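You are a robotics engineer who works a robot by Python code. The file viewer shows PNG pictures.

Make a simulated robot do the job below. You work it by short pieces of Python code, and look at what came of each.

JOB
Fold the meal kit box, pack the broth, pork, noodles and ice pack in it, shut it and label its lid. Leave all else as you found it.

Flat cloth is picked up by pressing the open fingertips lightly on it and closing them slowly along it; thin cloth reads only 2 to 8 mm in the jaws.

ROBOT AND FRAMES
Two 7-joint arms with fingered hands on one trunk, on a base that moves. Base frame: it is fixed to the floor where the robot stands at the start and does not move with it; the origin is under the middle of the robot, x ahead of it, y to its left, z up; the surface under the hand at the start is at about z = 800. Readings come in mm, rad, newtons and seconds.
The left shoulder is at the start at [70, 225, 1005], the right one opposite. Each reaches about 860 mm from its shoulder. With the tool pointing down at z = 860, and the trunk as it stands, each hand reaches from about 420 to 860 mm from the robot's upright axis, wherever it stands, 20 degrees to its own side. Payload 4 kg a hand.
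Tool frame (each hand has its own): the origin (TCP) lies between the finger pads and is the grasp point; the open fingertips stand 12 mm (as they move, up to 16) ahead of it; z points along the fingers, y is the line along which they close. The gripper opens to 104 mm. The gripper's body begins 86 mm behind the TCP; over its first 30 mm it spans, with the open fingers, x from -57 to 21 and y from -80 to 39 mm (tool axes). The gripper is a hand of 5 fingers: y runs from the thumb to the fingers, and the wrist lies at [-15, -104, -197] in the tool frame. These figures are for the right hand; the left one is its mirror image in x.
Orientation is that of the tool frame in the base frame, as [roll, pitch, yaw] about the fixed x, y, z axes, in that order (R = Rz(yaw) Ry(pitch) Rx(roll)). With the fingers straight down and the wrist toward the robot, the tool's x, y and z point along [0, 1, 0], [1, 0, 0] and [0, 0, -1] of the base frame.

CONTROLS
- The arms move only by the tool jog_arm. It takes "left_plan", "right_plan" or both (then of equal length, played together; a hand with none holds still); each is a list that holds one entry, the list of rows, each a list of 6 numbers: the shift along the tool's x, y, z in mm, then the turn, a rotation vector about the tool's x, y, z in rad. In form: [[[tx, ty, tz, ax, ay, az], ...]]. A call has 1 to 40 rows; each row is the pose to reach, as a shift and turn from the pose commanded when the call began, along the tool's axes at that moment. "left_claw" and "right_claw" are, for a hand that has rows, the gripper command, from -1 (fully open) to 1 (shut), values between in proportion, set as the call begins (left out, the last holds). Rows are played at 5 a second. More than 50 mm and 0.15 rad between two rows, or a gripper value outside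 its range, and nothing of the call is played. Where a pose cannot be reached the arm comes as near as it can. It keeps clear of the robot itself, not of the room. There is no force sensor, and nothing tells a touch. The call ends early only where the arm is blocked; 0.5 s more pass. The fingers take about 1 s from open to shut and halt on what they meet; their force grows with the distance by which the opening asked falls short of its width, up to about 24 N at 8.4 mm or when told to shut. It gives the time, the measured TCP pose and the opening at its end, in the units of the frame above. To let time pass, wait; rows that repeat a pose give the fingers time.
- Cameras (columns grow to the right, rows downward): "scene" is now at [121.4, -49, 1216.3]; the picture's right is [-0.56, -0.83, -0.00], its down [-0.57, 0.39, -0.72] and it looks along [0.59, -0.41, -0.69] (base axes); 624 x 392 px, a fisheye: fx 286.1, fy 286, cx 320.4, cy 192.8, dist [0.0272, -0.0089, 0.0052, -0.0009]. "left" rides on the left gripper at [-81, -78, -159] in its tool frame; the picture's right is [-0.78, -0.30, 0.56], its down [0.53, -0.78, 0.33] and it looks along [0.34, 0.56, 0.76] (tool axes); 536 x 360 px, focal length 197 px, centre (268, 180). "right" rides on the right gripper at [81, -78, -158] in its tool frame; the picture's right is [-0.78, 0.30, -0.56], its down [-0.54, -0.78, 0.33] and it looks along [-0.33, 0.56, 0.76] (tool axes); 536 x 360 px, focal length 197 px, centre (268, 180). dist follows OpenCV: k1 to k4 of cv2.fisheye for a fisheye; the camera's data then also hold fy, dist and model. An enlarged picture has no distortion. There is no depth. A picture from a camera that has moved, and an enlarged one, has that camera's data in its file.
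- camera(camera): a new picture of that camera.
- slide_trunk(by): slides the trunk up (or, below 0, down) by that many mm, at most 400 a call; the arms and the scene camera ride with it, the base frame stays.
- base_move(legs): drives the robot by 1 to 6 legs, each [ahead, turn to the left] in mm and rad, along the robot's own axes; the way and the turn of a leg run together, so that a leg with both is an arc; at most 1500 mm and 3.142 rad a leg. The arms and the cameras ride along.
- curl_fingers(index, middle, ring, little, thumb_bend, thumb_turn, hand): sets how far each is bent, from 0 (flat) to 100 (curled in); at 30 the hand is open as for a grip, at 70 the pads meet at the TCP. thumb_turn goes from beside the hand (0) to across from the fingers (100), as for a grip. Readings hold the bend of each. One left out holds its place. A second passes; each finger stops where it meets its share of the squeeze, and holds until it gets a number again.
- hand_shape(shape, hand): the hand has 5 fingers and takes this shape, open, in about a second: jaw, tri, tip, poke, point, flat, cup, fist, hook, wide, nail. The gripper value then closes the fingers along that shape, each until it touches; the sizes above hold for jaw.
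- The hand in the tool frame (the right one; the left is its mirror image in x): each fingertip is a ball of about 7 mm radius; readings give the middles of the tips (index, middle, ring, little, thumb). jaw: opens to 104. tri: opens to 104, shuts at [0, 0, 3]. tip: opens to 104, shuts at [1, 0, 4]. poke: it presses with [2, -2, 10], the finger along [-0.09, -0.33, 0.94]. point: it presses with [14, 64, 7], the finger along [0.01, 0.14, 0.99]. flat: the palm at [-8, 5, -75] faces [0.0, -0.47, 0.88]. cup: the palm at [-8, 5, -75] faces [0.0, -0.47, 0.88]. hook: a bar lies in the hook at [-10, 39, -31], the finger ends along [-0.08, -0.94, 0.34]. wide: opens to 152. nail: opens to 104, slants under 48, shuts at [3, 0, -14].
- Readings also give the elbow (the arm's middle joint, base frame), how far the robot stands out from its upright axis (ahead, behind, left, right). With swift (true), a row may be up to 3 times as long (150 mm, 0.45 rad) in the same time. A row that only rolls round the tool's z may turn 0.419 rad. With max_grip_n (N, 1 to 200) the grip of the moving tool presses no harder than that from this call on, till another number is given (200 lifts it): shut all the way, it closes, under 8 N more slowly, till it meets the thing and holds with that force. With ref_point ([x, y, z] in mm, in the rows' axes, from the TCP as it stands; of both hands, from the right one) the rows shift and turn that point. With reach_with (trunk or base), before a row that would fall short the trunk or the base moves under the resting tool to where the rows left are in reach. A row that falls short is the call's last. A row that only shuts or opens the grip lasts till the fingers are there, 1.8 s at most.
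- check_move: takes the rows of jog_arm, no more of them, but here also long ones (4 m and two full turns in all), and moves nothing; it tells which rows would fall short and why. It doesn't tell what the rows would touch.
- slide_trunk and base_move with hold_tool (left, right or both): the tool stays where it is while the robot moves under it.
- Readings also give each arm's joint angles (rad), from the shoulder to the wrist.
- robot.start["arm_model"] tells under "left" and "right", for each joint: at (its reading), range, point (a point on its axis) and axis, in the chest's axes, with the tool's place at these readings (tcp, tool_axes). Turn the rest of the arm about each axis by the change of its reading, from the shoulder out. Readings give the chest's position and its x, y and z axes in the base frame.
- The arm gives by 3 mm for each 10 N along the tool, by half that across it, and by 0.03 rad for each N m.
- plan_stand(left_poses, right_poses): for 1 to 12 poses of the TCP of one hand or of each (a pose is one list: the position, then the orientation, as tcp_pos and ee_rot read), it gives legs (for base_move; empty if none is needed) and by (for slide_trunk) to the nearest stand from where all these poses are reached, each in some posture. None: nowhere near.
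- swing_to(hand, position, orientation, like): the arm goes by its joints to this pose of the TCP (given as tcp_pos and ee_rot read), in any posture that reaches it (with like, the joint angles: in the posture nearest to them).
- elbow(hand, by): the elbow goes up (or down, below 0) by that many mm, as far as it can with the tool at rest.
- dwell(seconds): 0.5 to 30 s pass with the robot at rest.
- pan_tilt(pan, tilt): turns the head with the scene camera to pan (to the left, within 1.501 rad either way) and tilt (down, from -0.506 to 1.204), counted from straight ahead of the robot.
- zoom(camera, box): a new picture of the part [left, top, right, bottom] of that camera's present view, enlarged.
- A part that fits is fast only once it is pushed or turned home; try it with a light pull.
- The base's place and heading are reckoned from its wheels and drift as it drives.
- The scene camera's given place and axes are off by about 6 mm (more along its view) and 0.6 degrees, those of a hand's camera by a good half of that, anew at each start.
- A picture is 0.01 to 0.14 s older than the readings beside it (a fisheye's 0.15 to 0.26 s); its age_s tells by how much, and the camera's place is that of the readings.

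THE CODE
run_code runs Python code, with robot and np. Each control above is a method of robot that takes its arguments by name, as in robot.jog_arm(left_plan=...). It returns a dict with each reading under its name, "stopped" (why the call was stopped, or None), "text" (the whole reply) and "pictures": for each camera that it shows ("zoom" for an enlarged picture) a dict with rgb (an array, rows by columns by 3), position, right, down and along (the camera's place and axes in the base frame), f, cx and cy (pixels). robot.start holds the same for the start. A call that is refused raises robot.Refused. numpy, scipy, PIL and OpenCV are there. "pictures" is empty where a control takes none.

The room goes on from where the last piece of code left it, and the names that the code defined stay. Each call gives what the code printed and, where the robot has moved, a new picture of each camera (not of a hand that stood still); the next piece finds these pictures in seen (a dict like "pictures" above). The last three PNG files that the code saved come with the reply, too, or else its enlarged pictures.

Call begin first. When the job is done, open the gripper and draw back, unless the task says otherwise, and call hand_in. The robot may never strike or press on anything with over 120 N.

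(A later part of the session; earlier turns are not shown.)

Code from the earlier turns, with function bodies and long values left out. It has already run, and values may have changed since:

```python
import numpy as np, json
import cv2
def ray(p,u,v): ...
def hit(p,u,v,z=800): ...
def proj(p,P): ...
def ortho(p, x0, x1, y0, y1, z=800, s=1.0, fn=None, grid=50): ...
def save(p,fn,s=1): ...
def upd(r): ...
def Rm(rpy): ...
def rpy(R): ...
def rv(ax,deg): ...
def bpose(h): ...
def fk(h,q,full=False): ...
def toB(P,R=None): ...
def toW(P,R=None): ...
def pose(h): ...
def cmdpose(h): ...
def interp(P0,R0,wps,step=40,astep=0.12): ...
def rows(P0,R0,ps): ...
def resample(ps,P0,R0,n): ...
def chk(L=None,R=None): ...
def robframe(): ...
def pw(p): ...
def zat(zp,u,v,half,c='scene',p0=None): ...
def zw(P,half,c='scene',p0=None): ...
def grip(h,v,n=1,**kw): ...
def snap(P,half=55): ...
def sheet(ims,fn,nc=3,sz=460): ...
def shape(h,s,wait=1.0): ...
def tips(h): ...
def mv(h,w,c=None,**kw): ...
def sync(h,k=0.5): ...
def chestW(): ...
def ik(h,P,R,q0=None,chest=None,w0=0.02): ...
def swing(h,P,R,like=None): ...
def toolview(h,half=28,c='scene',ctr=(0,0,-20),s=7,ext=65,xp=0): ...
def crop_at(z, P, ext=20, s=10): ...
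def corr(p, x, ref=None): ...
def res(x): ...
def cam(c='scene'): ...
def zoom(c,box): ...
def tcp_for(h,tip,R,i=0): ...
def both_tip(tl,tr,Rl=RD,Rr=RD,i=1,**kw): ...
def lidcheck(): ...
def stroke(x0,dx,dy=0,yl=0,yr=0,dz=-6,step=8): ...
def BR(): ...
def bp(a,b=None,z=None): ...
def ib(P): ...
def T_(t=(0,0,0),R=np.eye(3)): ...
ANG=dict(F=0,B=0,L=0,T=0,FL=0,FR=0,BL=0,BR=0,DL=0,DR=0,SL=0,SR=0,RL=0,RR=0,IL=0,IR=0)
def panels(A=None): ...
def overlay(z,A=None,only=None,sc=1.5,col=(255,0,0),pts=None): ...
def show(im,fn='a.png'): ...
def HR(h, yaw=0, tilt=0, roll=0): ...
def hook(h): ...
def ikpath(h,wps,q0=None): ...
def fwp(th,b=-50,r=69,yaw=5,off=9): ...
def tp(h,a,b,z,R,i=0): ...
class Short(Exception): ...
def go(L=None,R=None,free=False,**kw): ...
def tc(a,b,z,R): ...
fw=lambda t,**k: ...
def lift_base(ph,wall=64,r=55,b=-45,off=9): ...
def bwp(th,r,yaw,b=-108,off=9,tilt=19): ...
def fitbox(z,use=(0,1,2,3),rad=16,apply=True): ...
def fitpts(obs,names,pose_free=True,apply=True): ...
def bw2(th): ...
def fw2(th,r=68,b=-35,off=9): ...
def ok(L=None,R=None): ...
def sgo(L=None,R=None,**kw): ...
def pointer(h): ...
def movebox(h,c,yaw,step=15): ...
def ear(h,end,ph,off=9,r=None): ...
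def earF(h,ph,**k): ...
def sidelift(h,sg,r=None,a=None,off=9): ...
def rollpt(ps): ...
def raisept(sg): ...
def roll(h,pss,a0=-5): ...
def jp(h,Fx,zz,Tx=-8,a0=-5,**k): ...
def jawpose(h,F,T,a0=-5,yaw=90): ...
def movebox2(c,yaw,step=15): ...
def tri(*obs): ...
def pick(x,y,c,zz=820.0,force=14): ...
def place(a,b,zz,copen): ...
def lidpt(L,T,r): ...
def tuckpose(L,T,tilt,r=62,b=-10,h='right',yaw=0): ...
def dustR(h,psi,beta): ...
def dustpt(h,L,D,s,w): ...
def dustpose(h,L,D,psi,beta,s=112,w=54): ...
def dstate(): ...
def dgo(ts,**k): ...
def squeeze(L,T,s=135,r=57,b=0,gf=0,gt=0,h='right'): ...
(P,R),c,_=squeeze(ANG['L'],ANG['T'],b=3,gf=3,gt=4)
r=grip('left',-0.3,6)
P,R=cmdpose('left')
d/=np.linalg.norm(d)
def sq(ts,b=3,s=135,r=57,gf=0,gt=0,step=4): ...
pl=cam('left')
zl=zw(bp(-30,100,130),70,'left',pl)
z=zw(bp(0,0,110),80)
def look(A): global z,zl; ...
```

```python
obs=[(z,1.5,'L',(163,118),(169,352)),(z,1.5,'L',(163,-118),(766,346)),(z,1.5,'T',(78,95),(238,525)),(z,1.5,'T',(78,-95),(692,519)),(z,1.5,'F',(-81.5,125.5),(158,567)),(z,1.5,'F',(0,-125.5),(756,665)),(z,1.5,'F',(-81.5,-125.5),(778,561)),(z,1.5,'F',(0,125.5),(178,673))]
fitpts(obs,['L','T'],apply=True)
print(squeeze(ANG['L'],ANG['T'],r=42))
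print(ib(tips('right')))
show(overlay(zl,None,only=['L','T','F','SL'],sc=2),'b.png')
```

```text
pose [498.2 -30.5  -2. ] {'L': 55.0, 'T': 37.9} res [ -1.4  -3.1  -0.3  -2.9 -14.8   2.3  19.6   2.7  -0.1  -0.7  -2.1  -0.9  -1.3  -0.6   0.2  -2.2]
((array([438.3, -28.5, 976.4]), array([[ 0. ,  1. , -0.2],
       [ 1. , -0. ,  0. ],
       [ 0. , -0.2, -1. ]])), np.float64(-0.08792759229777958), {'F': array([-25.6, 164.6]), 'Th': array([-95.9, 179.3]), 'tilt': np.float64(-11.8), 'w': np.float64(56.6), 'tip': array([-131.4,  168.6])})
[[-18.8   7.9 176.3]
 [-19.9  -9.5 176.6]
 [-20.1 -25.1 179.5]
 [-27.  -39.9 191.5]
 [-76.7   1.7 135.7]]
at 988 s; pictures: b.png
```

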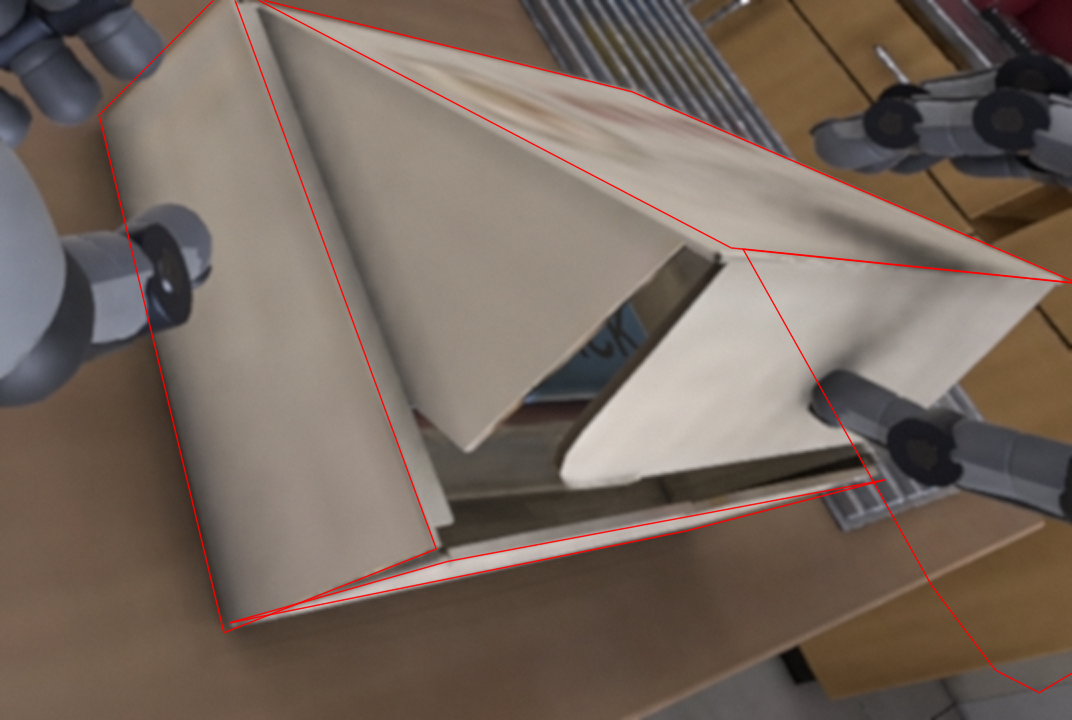

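```python
ANG['T']=108;ANG['L']=55
fitpts(obs,['L','T'],apply=True)
print(squeeze(ANG['L'],ANG['T'],r=42)[1:])
show(overlay(zl,None,only=['L','T','F','SL'],sc=2),'b.png')
```

```text
pose [497.3 -30.8  -1.9] {'L': 56.0, 'T': 106.8} res [-1.2  0.8  0.4  0.6 -2.1 -0.9  4.1 -0.6  0.2  0.6 -1.4 -0.2 -0.6  0.   0.6 -0.8]
(np.float64(0.20769641977781028), {'F': array([-26.9, 162.9]), 'Th': array([-75.1, 133.4]), 'tilt': np.float64(31.5), 'w': np.float64(41.2), 'tip': array([-77.2,  96.4])})
at 988 s; pictures: b.png
```

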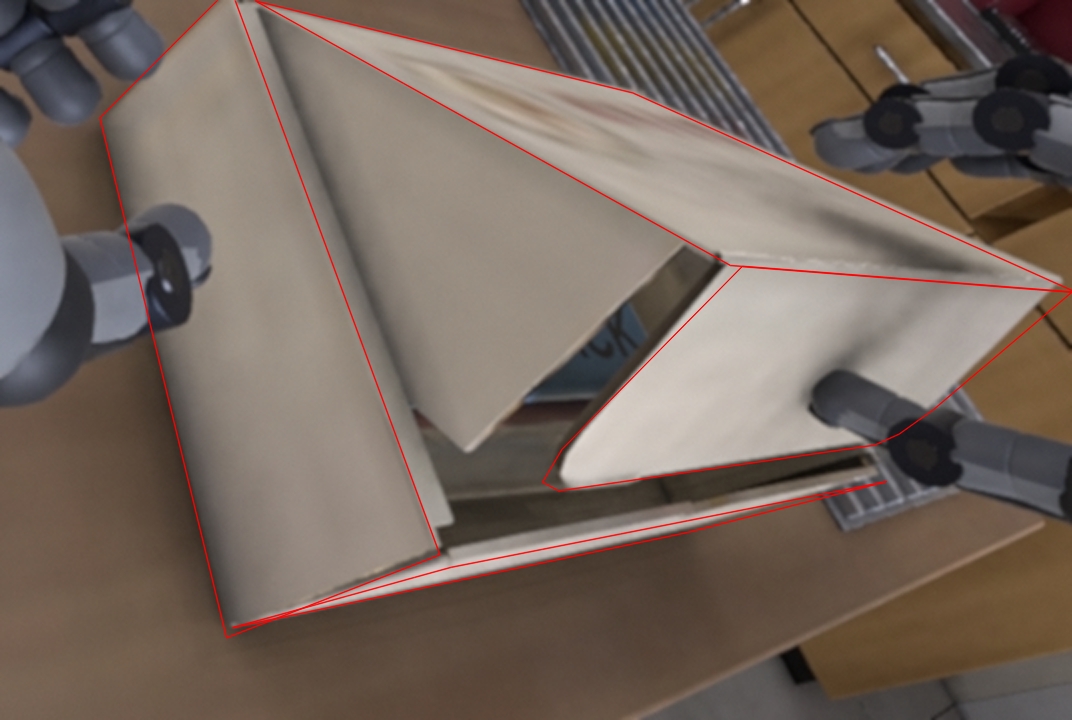

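```python
def jawFT(F,Th,b=3,h='right'):
    F=np.array(F,float);Th=np.array(Th,float);d=F-Th;R=HR(h,0,np.degrees(np.arctan2(d[1],d[0])));m=(F+Th)/2
    return (bp(m[0],b,m[1])-R@np.array([0,0,4.]),R),1-2*(np.linalg.norm(d)-15.3)/104
F0,Th0=np.array([-16.2,175.4]),np.array([-69.1,135.7])
inf=squeeze(56,106,s=126,r=41,gt=-6)[2];print(inf)
for k in (0.35,0.7,1.0):
    w,c=jawFT(F0+k*(inf['F']-F0),Th0+k*(inf['Th']-Th0));go(R=w,rc=float(c),step=4,astep=0.05,quiet=True)
    T_=ib(tips('right'));print(T_[:2].mean(0)[[0,2]],T_[4][[0,2]])
(P,R),c,inf=squeeze(60,107,s=126,r=41,gt=-6,b=3)
go(R=(P,R),step=3,astep=0.04);T_=ib(tips('right'));print(T_[:2].mean(0)[[0,2]],T_[4][[0,2]],inf)
look({'L':60,'T':106})
```

```text
{'F': array([-19.4, 157.9]), 'Th': array([-69.6, 132.8]), 'tilt': np.float64(26.6), 'w': np.float64(40.8), 'tip': array([-78.3,  96.7])}
[-19.3 169.7] [-71.9 135.3]
[-20.1 164.3] [-71.8 135.6]
[-21.5 159.2] [-74.6 133.7]
right at [446.  -25.9 940.4] err [-0.9  0.3  0.2] ang 0.2 w 42.1 q [1.13, 0.44, -1.6, 2.02, -0.07, -1.61, 1.61]
[-25.8 151.7] [-74.2 123.2] {'F': array([-24.5, 150.7]), 'Th': array([-72.2, 121.9]), 'tilt': np.float64(31.1), 'w': np.float64(40.4), 'tip': array([-77.7,  85.3])}
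Traceback (most recent call last):
  File "code141", line 11, in <module>
    look({'L':60,'T':106})
    ~~~~^^^^^^^^^^^^^^^^^^
  File "code138", line 5, in look
    show(overlay(zl,A,only=['L','T','F','SL'],sc=2),'b.png')
         ~~~~~~~^^^^^^^^^^^^^^^^^^^^^^^^^^^^^^^^^^^
  File "code33", line 30, in overlay
    for n,(M,P) in panels(A).items():
                   ~~~~~~^^^
  File "code33", line 14, in panels
    add('base',T_(),[(-82,-128.5),(82,-128.5),(82,128.5),(-82,128.5)])
               ~~^^
TypeError: 'numpy.ndarray' object is not callable
at 992 s; pictures: scene, right, 1046_zoom.png
```

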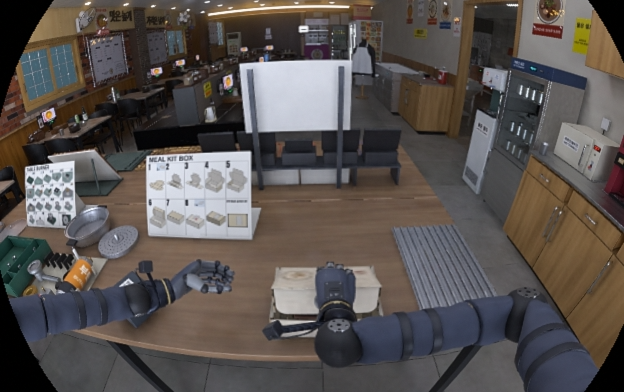

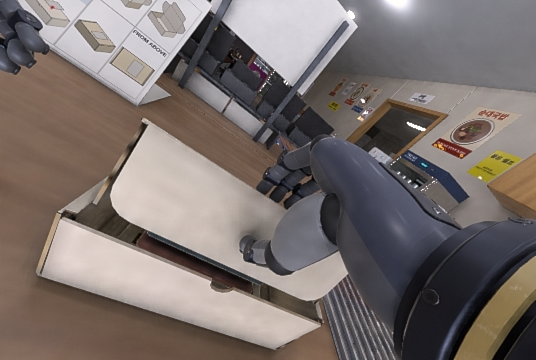

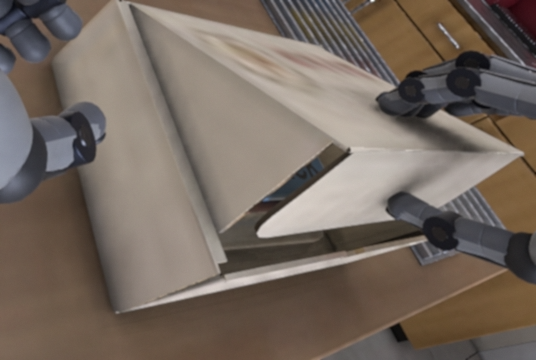

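```python
def T_(t=(0,0,0),R=None):
    M=np.eye(4);M[:3,3]=t
    if R is not None: M[:3,:3]=R
    return M
for L_,gt in ((64,-4),(68,-3)):
    (P,R),c,inf=squeeze(L_,106,s=126,r=40,gt=gt,b=3)
    go(R=(P,R),step=3,astep=0.04);tt=ib(tips('right'));print(tt[:2].mean(0)[[0,2]],tt[4][[0,2]],inf)
look({'L':68,'T':106})
```

```text
right at [441.6 -25.7 934.4] err [-0.5  0.3  2.6] ang 0.4 w 42.1 q [1.1, 0.44, -1.63, 2.03, -0.14, -1.62, 1.63]
[-30.3 145.6] [-77.8 115.9] {'F': array([-29.1, 143.2]), 'Th': array([-77.1, 112.6]), 'tilt': np.float64(32.5), 'w': np.float64(41.6), 'tip': array([-78.9,  74.4])}
right at [438.3 -25.7 923.5] err [-0.2  0.2  1.3] ang 0.1 w 37.6 q [1.09, 0.43, -1.68, 2.02, -0.22, -1.64, 1.67]
[-34.7 135.2] [-80.2 103.8] {'F': array([-33.1, 135.3]), 'Th': array([-79.9, 101.6]), 'tilt': np.float64(35.8), 'w': np.float64(42.4), 'tip': array([-78. ,  63.2])}
at 994 s; pictures: scene, right, b.png, a.png
```

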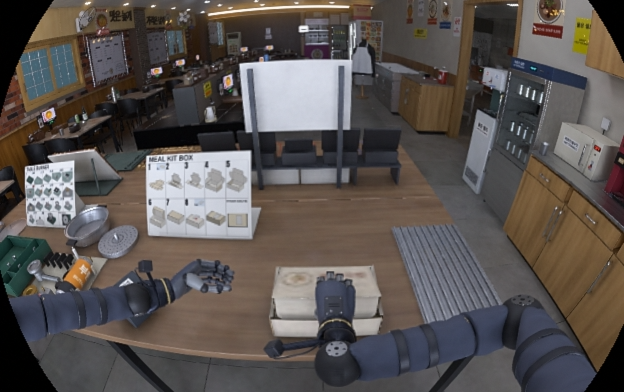

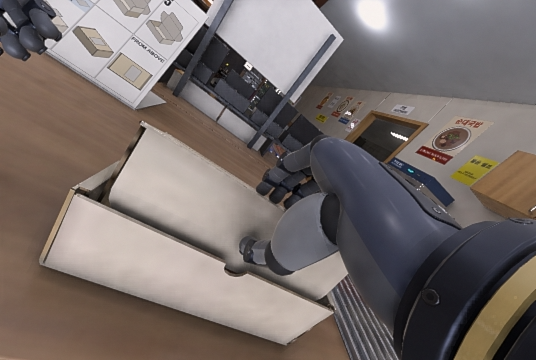

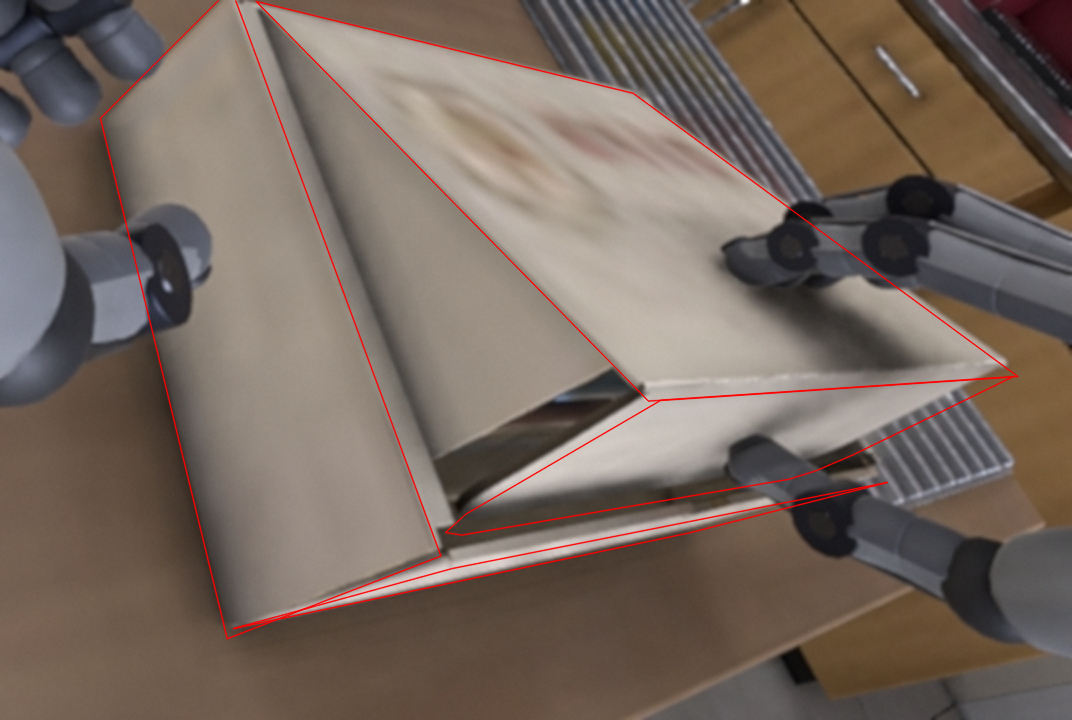

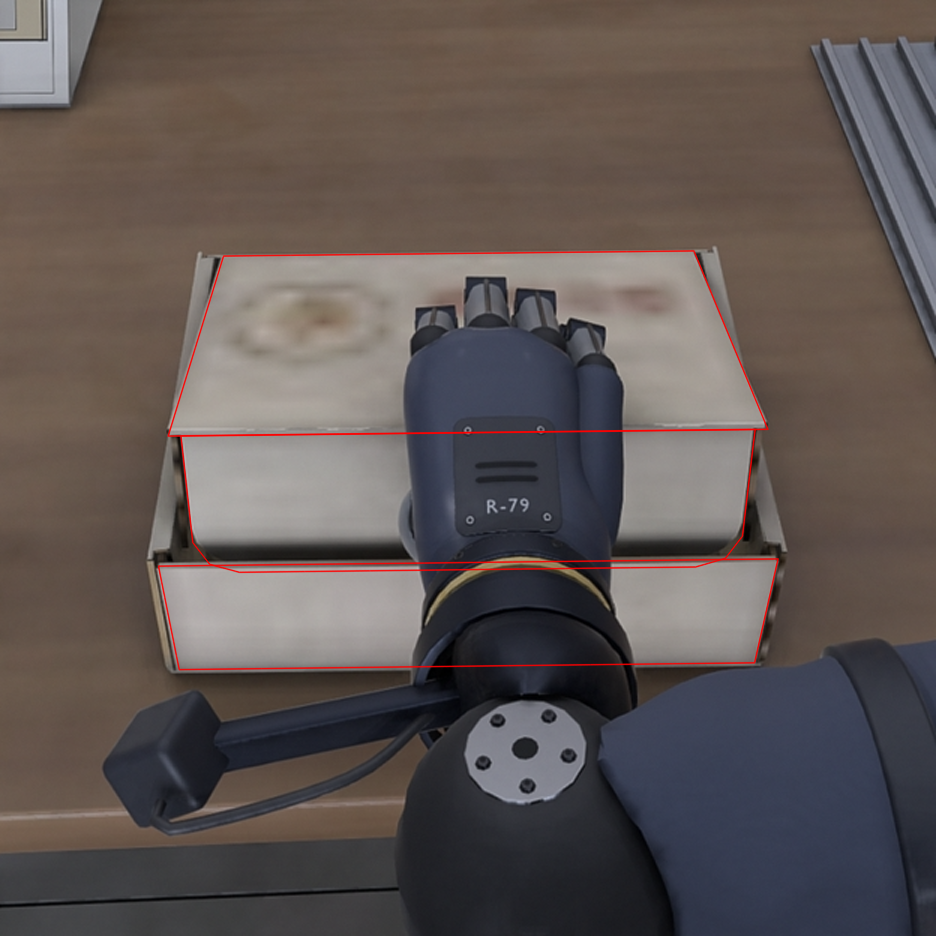

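```python
for F,Th in (((-34,133),(-86,102)),((-34.5,131),(-93,102)),((-35,129.5),(-101,104)),((-35.5,128),(-109,108))):
    w,c=jawFT(F,Th);go(R=w,rc=float(c),step=5,astep=0.06,quiet=True)
    tt=ib(tips('right'));print(tt[:2].mean(0)[[0,2]],tt[4][[0,2]])
look({'L':71,'T':100})
```

```text
[-34.1 134.6] [-84.2 105.1]
[-33.6 133. ] [-93.6 104.9]
[-31.7 131.1] [-99.4 105.4]
[-34.5 128.5] [-109.2  108. ]
at 998 s; pictures: scene, right, b.png, a.png
```

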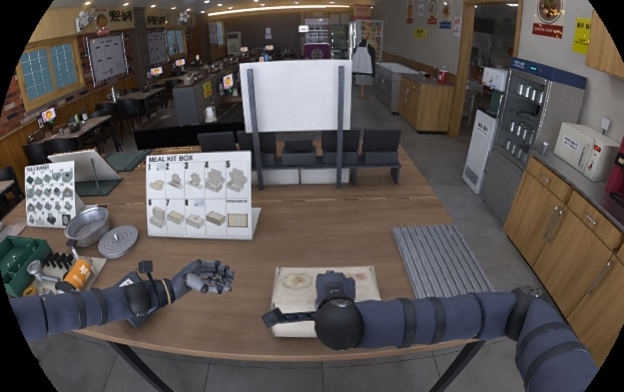

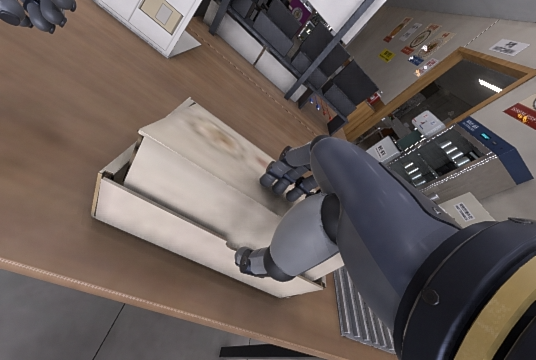

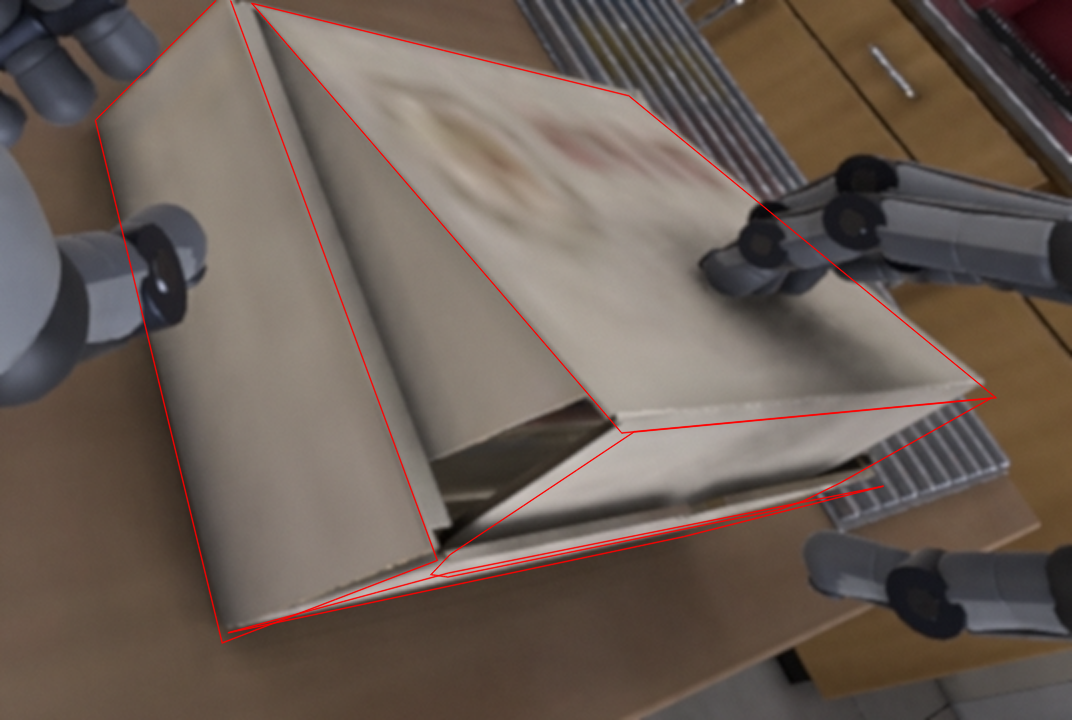

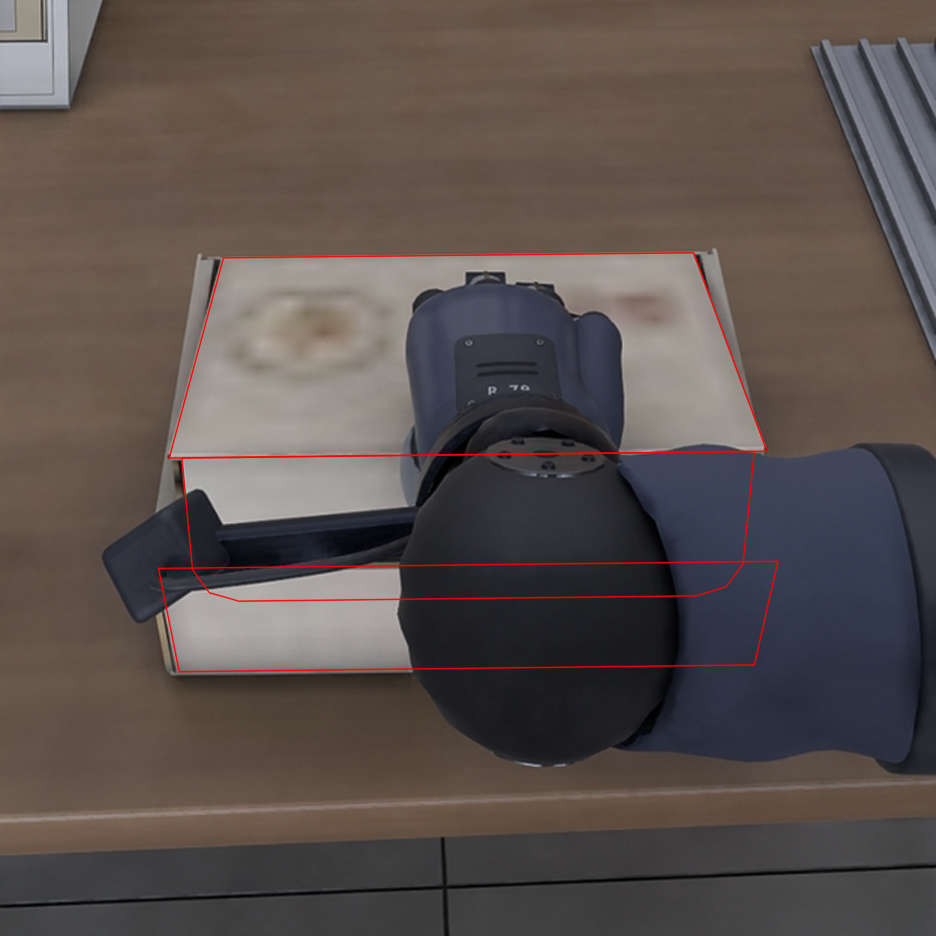

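```python
for F,Th in (((-39,119),(-114,102)),((-42,110),(-117,93)),((-44,101),(-119,84)),((-45,94),(-120,77))):
    w,c=jawFT(F,Th);go(R=w,step=3,astep=0.06,quiet=True)
    tt=ib(tips('right'));print(tt[:2].mean(0)[[0,2]],tt[4][[0,2]])
look({'L':87,'T':90})
```

```text
[-39.3 119. ] [-112.9  102.8]
[-42.6 110.4] [-115.6   94.4]
[-45.4 102.7] [-118.4   86.7]
[-45.3  94.1] [-119.2   77.9]
at 1002 s; pictures: scene, right, b.png, a.png
```

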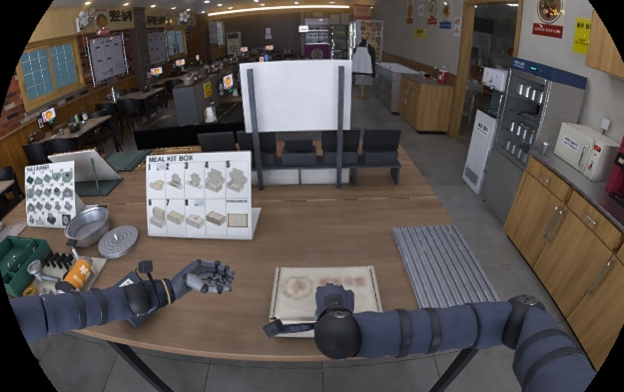

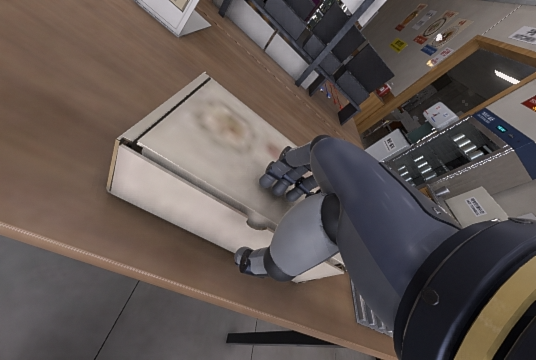

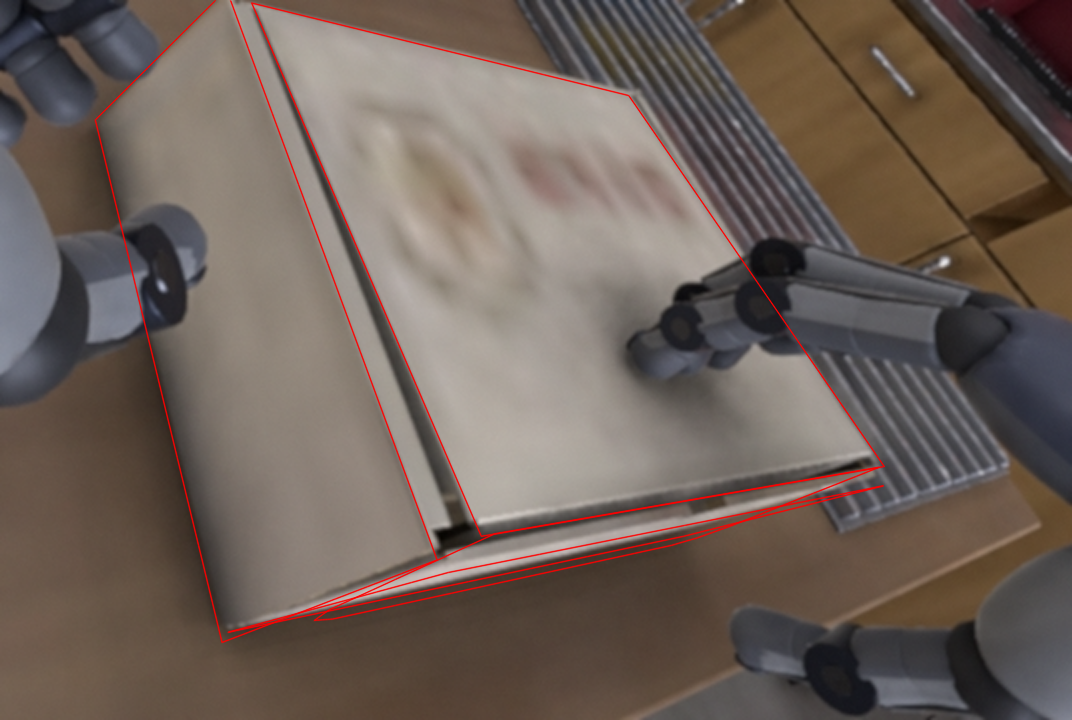

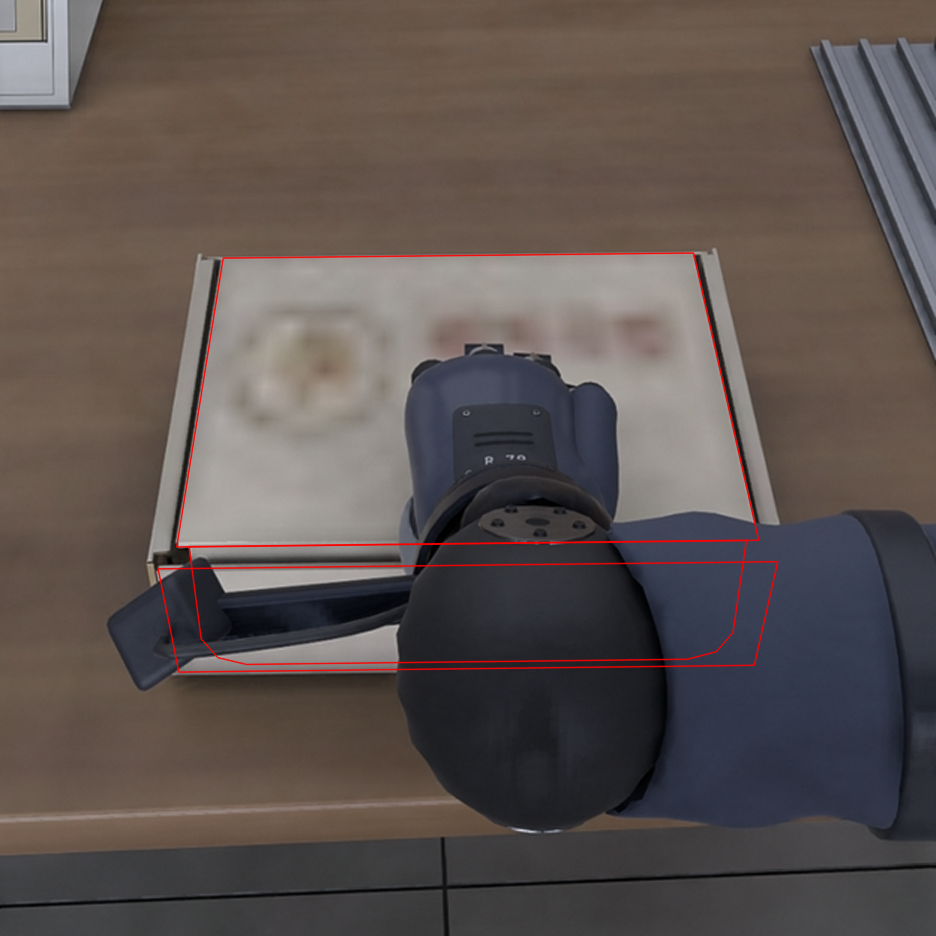

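```python
for zz in (92,90,88,86,84,82):
    w,c=jawFT((-45,zz),(-120,zz-17));go(R=w,step=3,astep=0.06,quiet=True)
    tt=ib(tips('right'));f=tt[:2].mean(0);print(zz,f[[0,2]],pose('right')[0]-w[0])
    if f[2]-zz>3.5: break
look({'L':90,'T':90})
show(overlay(zl,{'L':90,'T':90},only=['L'],sc=2),'c.png')
w,c=jawFT((-45,125),(-120,108));go(R=w,step=6,free=True)
look({'L':90,'T':90})
```

```text
92 [-46.4  92.2] [ 0.5 -0.7  0.5]
90 [-47.1  91.1] [-0.6 -0.8  1. ]
88 [-46.8  87.6] [ 0.4 -0.4  0.1]
86 [-47.2  87.5] [ 0.  -0.4  1.9]
84 [-46.3  87.8] [ 0.1 -0.2  3.8]
right at [414.9 -27.  921.9] err [ 0.8 -1.9  1. ] ang 0.2 w 60.5 q [1.13, 0.44, -1.49, 2.03, 0.3, -1.63, 1.52]
at 1007 s; pictures: scene, right, c.png, b.png, a.png
```

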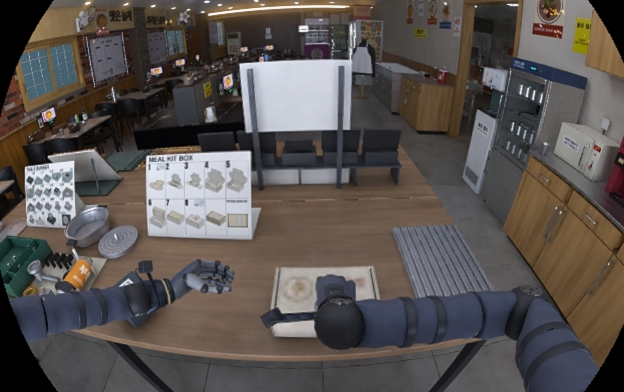

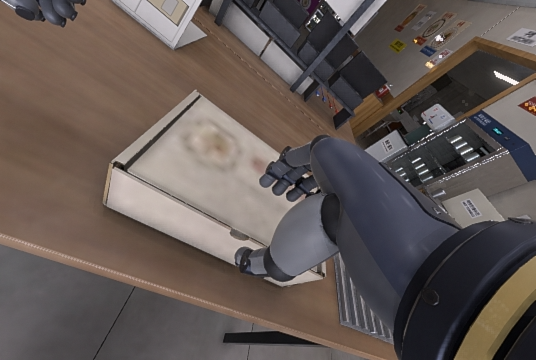

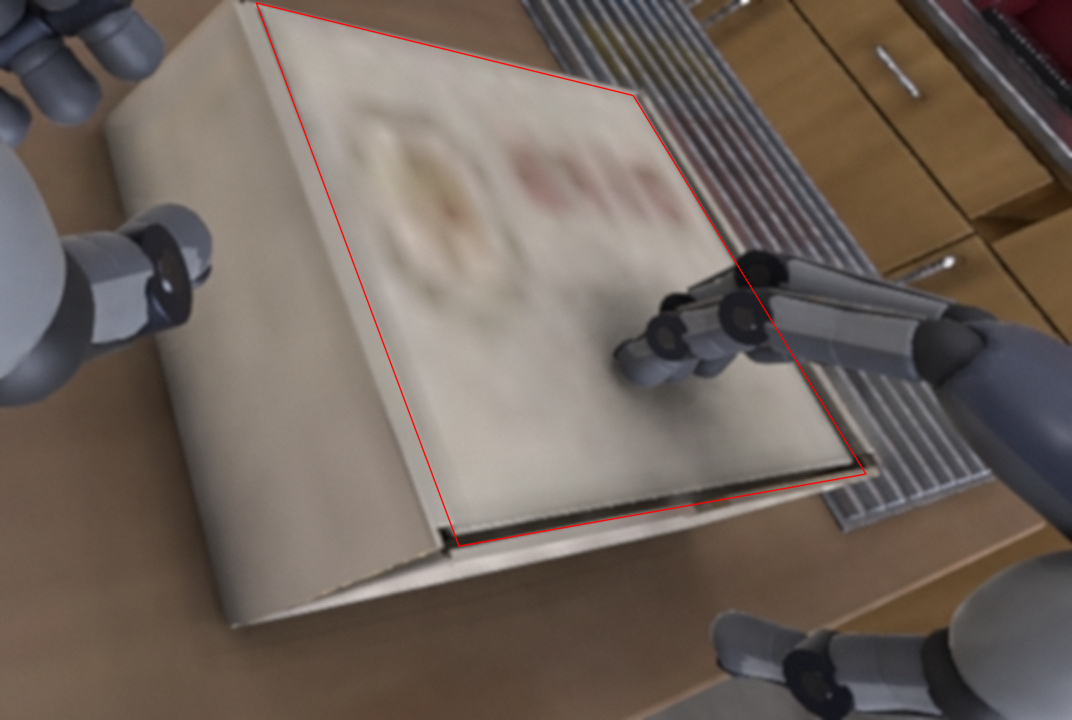

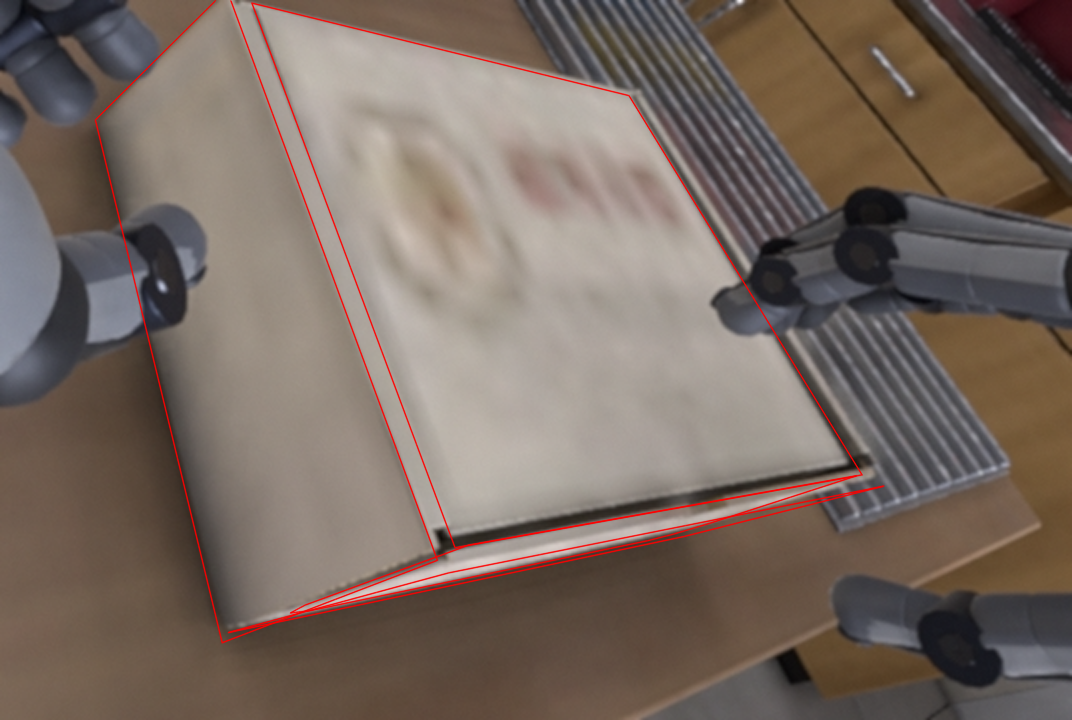

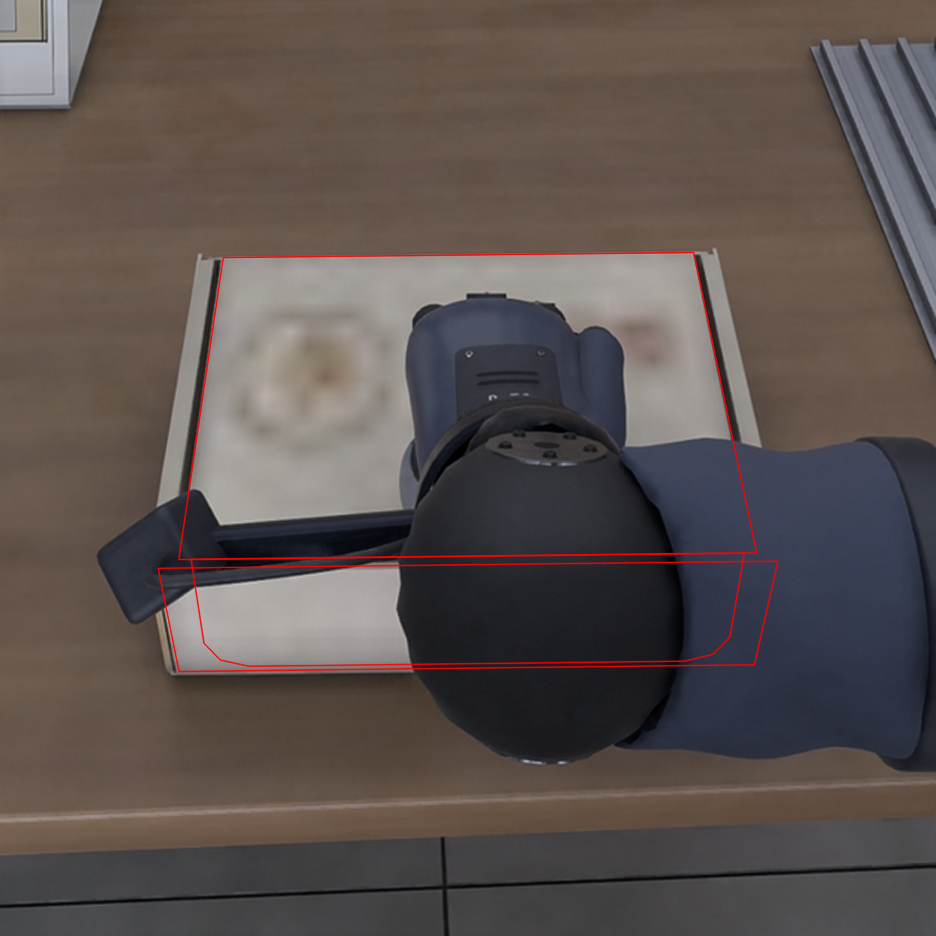

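```python
sgo(R=[([420,-40,990],HR('right',0,12)),([430,-300,1000],HR('right',15,10))],L=[([440,260,1030],dustR('left',20,35))],free=True)
r=upd(robot.pan_tilt(pan=0.0,tilt=0.7))
z=zw(bp(0,0,60),62)
ANG['L']=89.5;ANG['T']=90
show(cv2.resize(z['rgb'],None,fx=1.5,fy=1.5,interpolation=cv2.INTER_CUBIC),'a.png')
p=cam('scene');c=proj(p,[812,262,860]);print(c)
zc=zoom('scene',[int(c[0]-26),int(c[1]-26),int(c[0]+26),int(c[1]+26)])
show(cv2.resize(zc['rgb'],None,fx=1.5,fy=1.5,interpolation=cv2.INTER_CUBIC),'b.png')
```

```text
left at [ 441.4  258.5 1030.4] err [ 1.4 -1.5  0.4] ang 0.5 w 26.5 q [2.26, 1.33, -2.58, 2.05, 0.78, -0.16, 2.0]
right at [ 430.  -299.8  998.9] err [ 0.   0.2 -1.1] ang 0.3 w 60.5 q [1.19, 1.34, -1.23, 2.1, 1.0, -0.89, 0.68]
[247.2 174.3]
at 1011 s; pictures: scene, right, left, a.png, b.png
```

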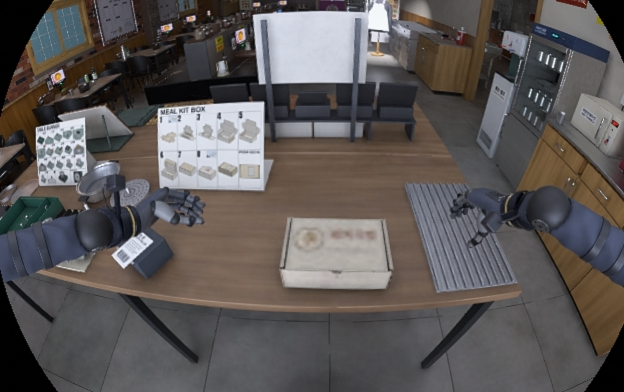

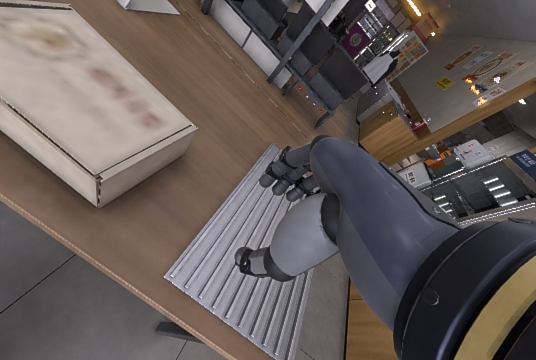

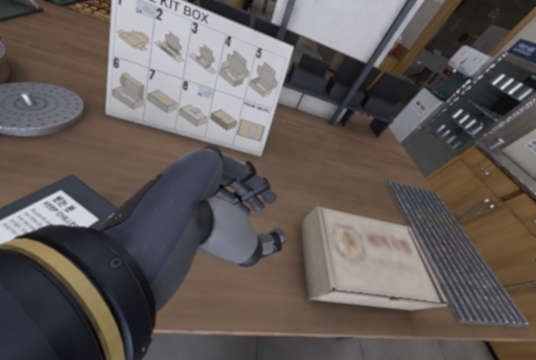

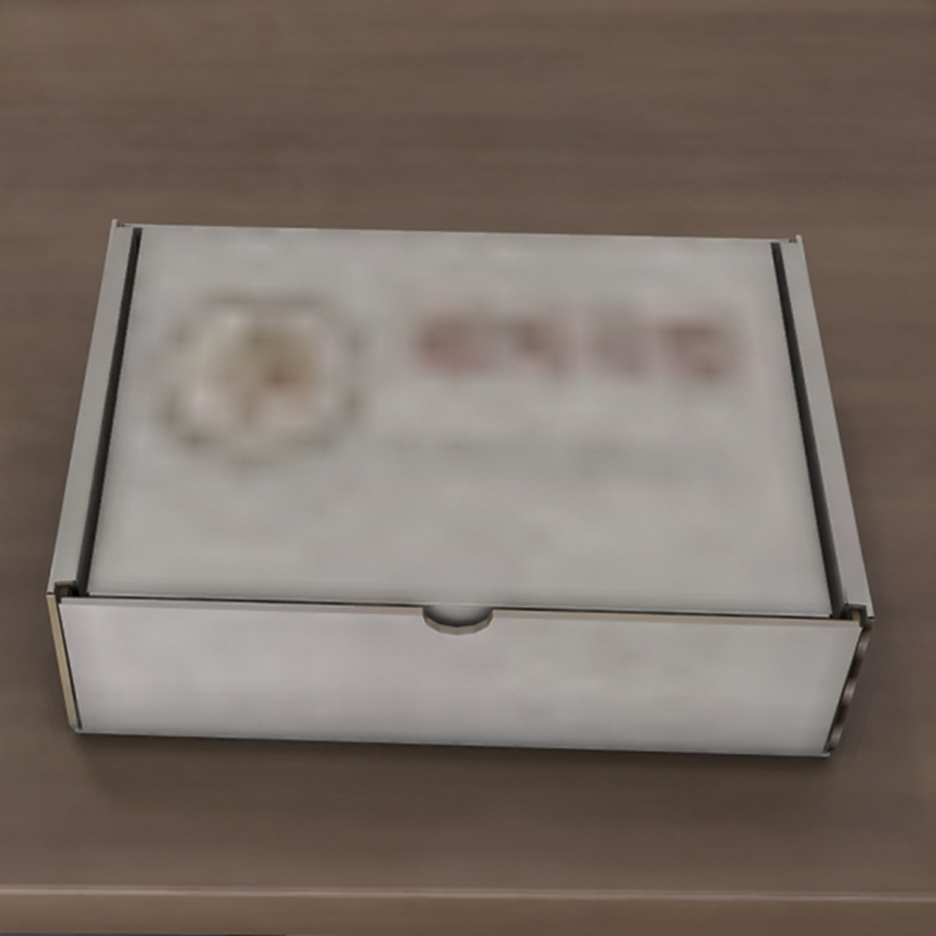

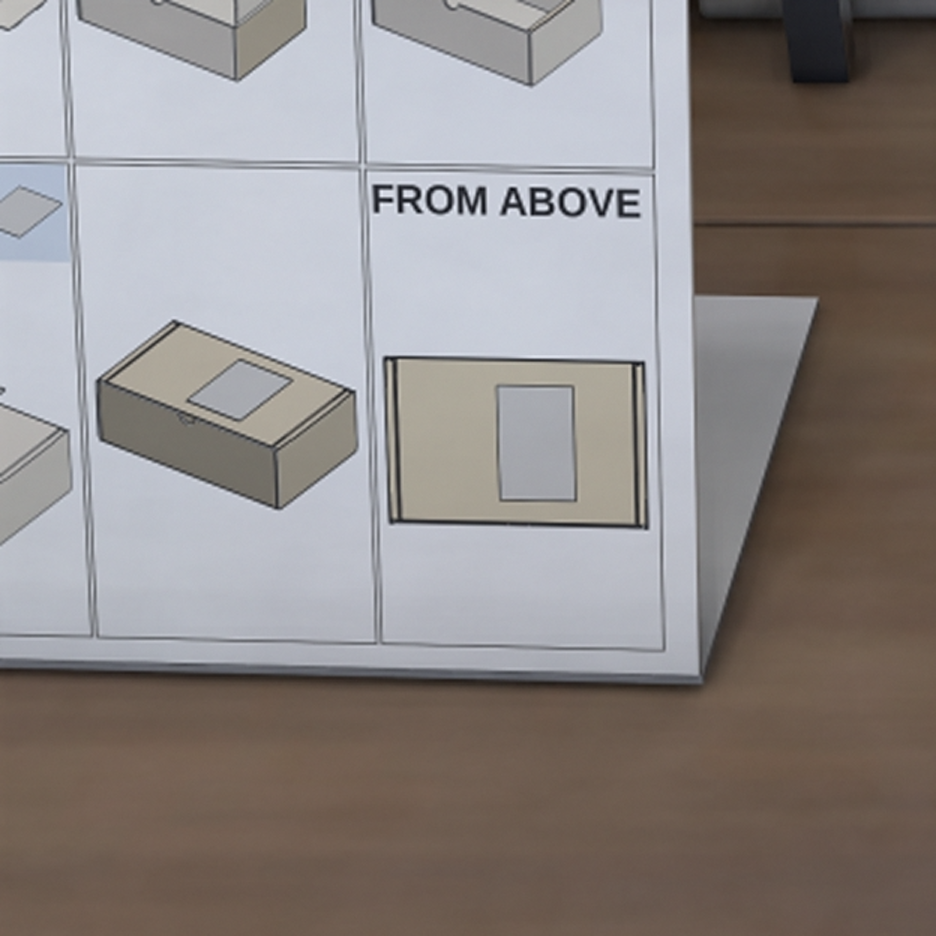

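```python
obs=[(z,1.5,'F',(0,125.5),(80,732)),(z,1.5,'F',(0,-125.5),(826,754)),(z,1.5,'L',(0,118),(141,228)),(z,1.5,'L',(0,-118),(772,242)),(z,1.5,'L',(163,118),(88,594)),(z,1.5,'L',(163,-118),(832,615)),(z,1.5,'F',(-81.5,125.5),(60,601)),(z,1.5,'F',(-81.5,-125.5),(860,623))]
fitpts(obs,['L','F'],apply=False)
sgo(L=[([470,200,1080],dustR('left',45,45))],free=True)
r=upd(robot.pan_tilt(pan=0.7,tilt=0.7))
z=zw([470,530,860],45)
show(cv2.resize(z['rgb'],None,fx=1.5,fy=1.5,interpolation=cv2.INTER_CUBIC),'a.png')
o=ortho(z,370,590,420,640,870,4,'b.png',20)
```

```text
pose [495.9 -30.4  -1.7] {'L': 89.9, 'F': 87.7} res [ 1.6  0.2 -1.8  0.4  0.9 -0.2 -1.1 -0.3 -0.8  0.2  0.8  0.2  0.  -0.1  0.3  0.1]
left at [ 470.3  200.  1081.3] err [ 0.3 -0.   1.3] ang 0.4 w 26.5 q [2.01, 1.03, -2.05, 2.2, 0.7, -1.08, 2.51]
at 1014 s; pictures: scene, left, a.png, b.png
```

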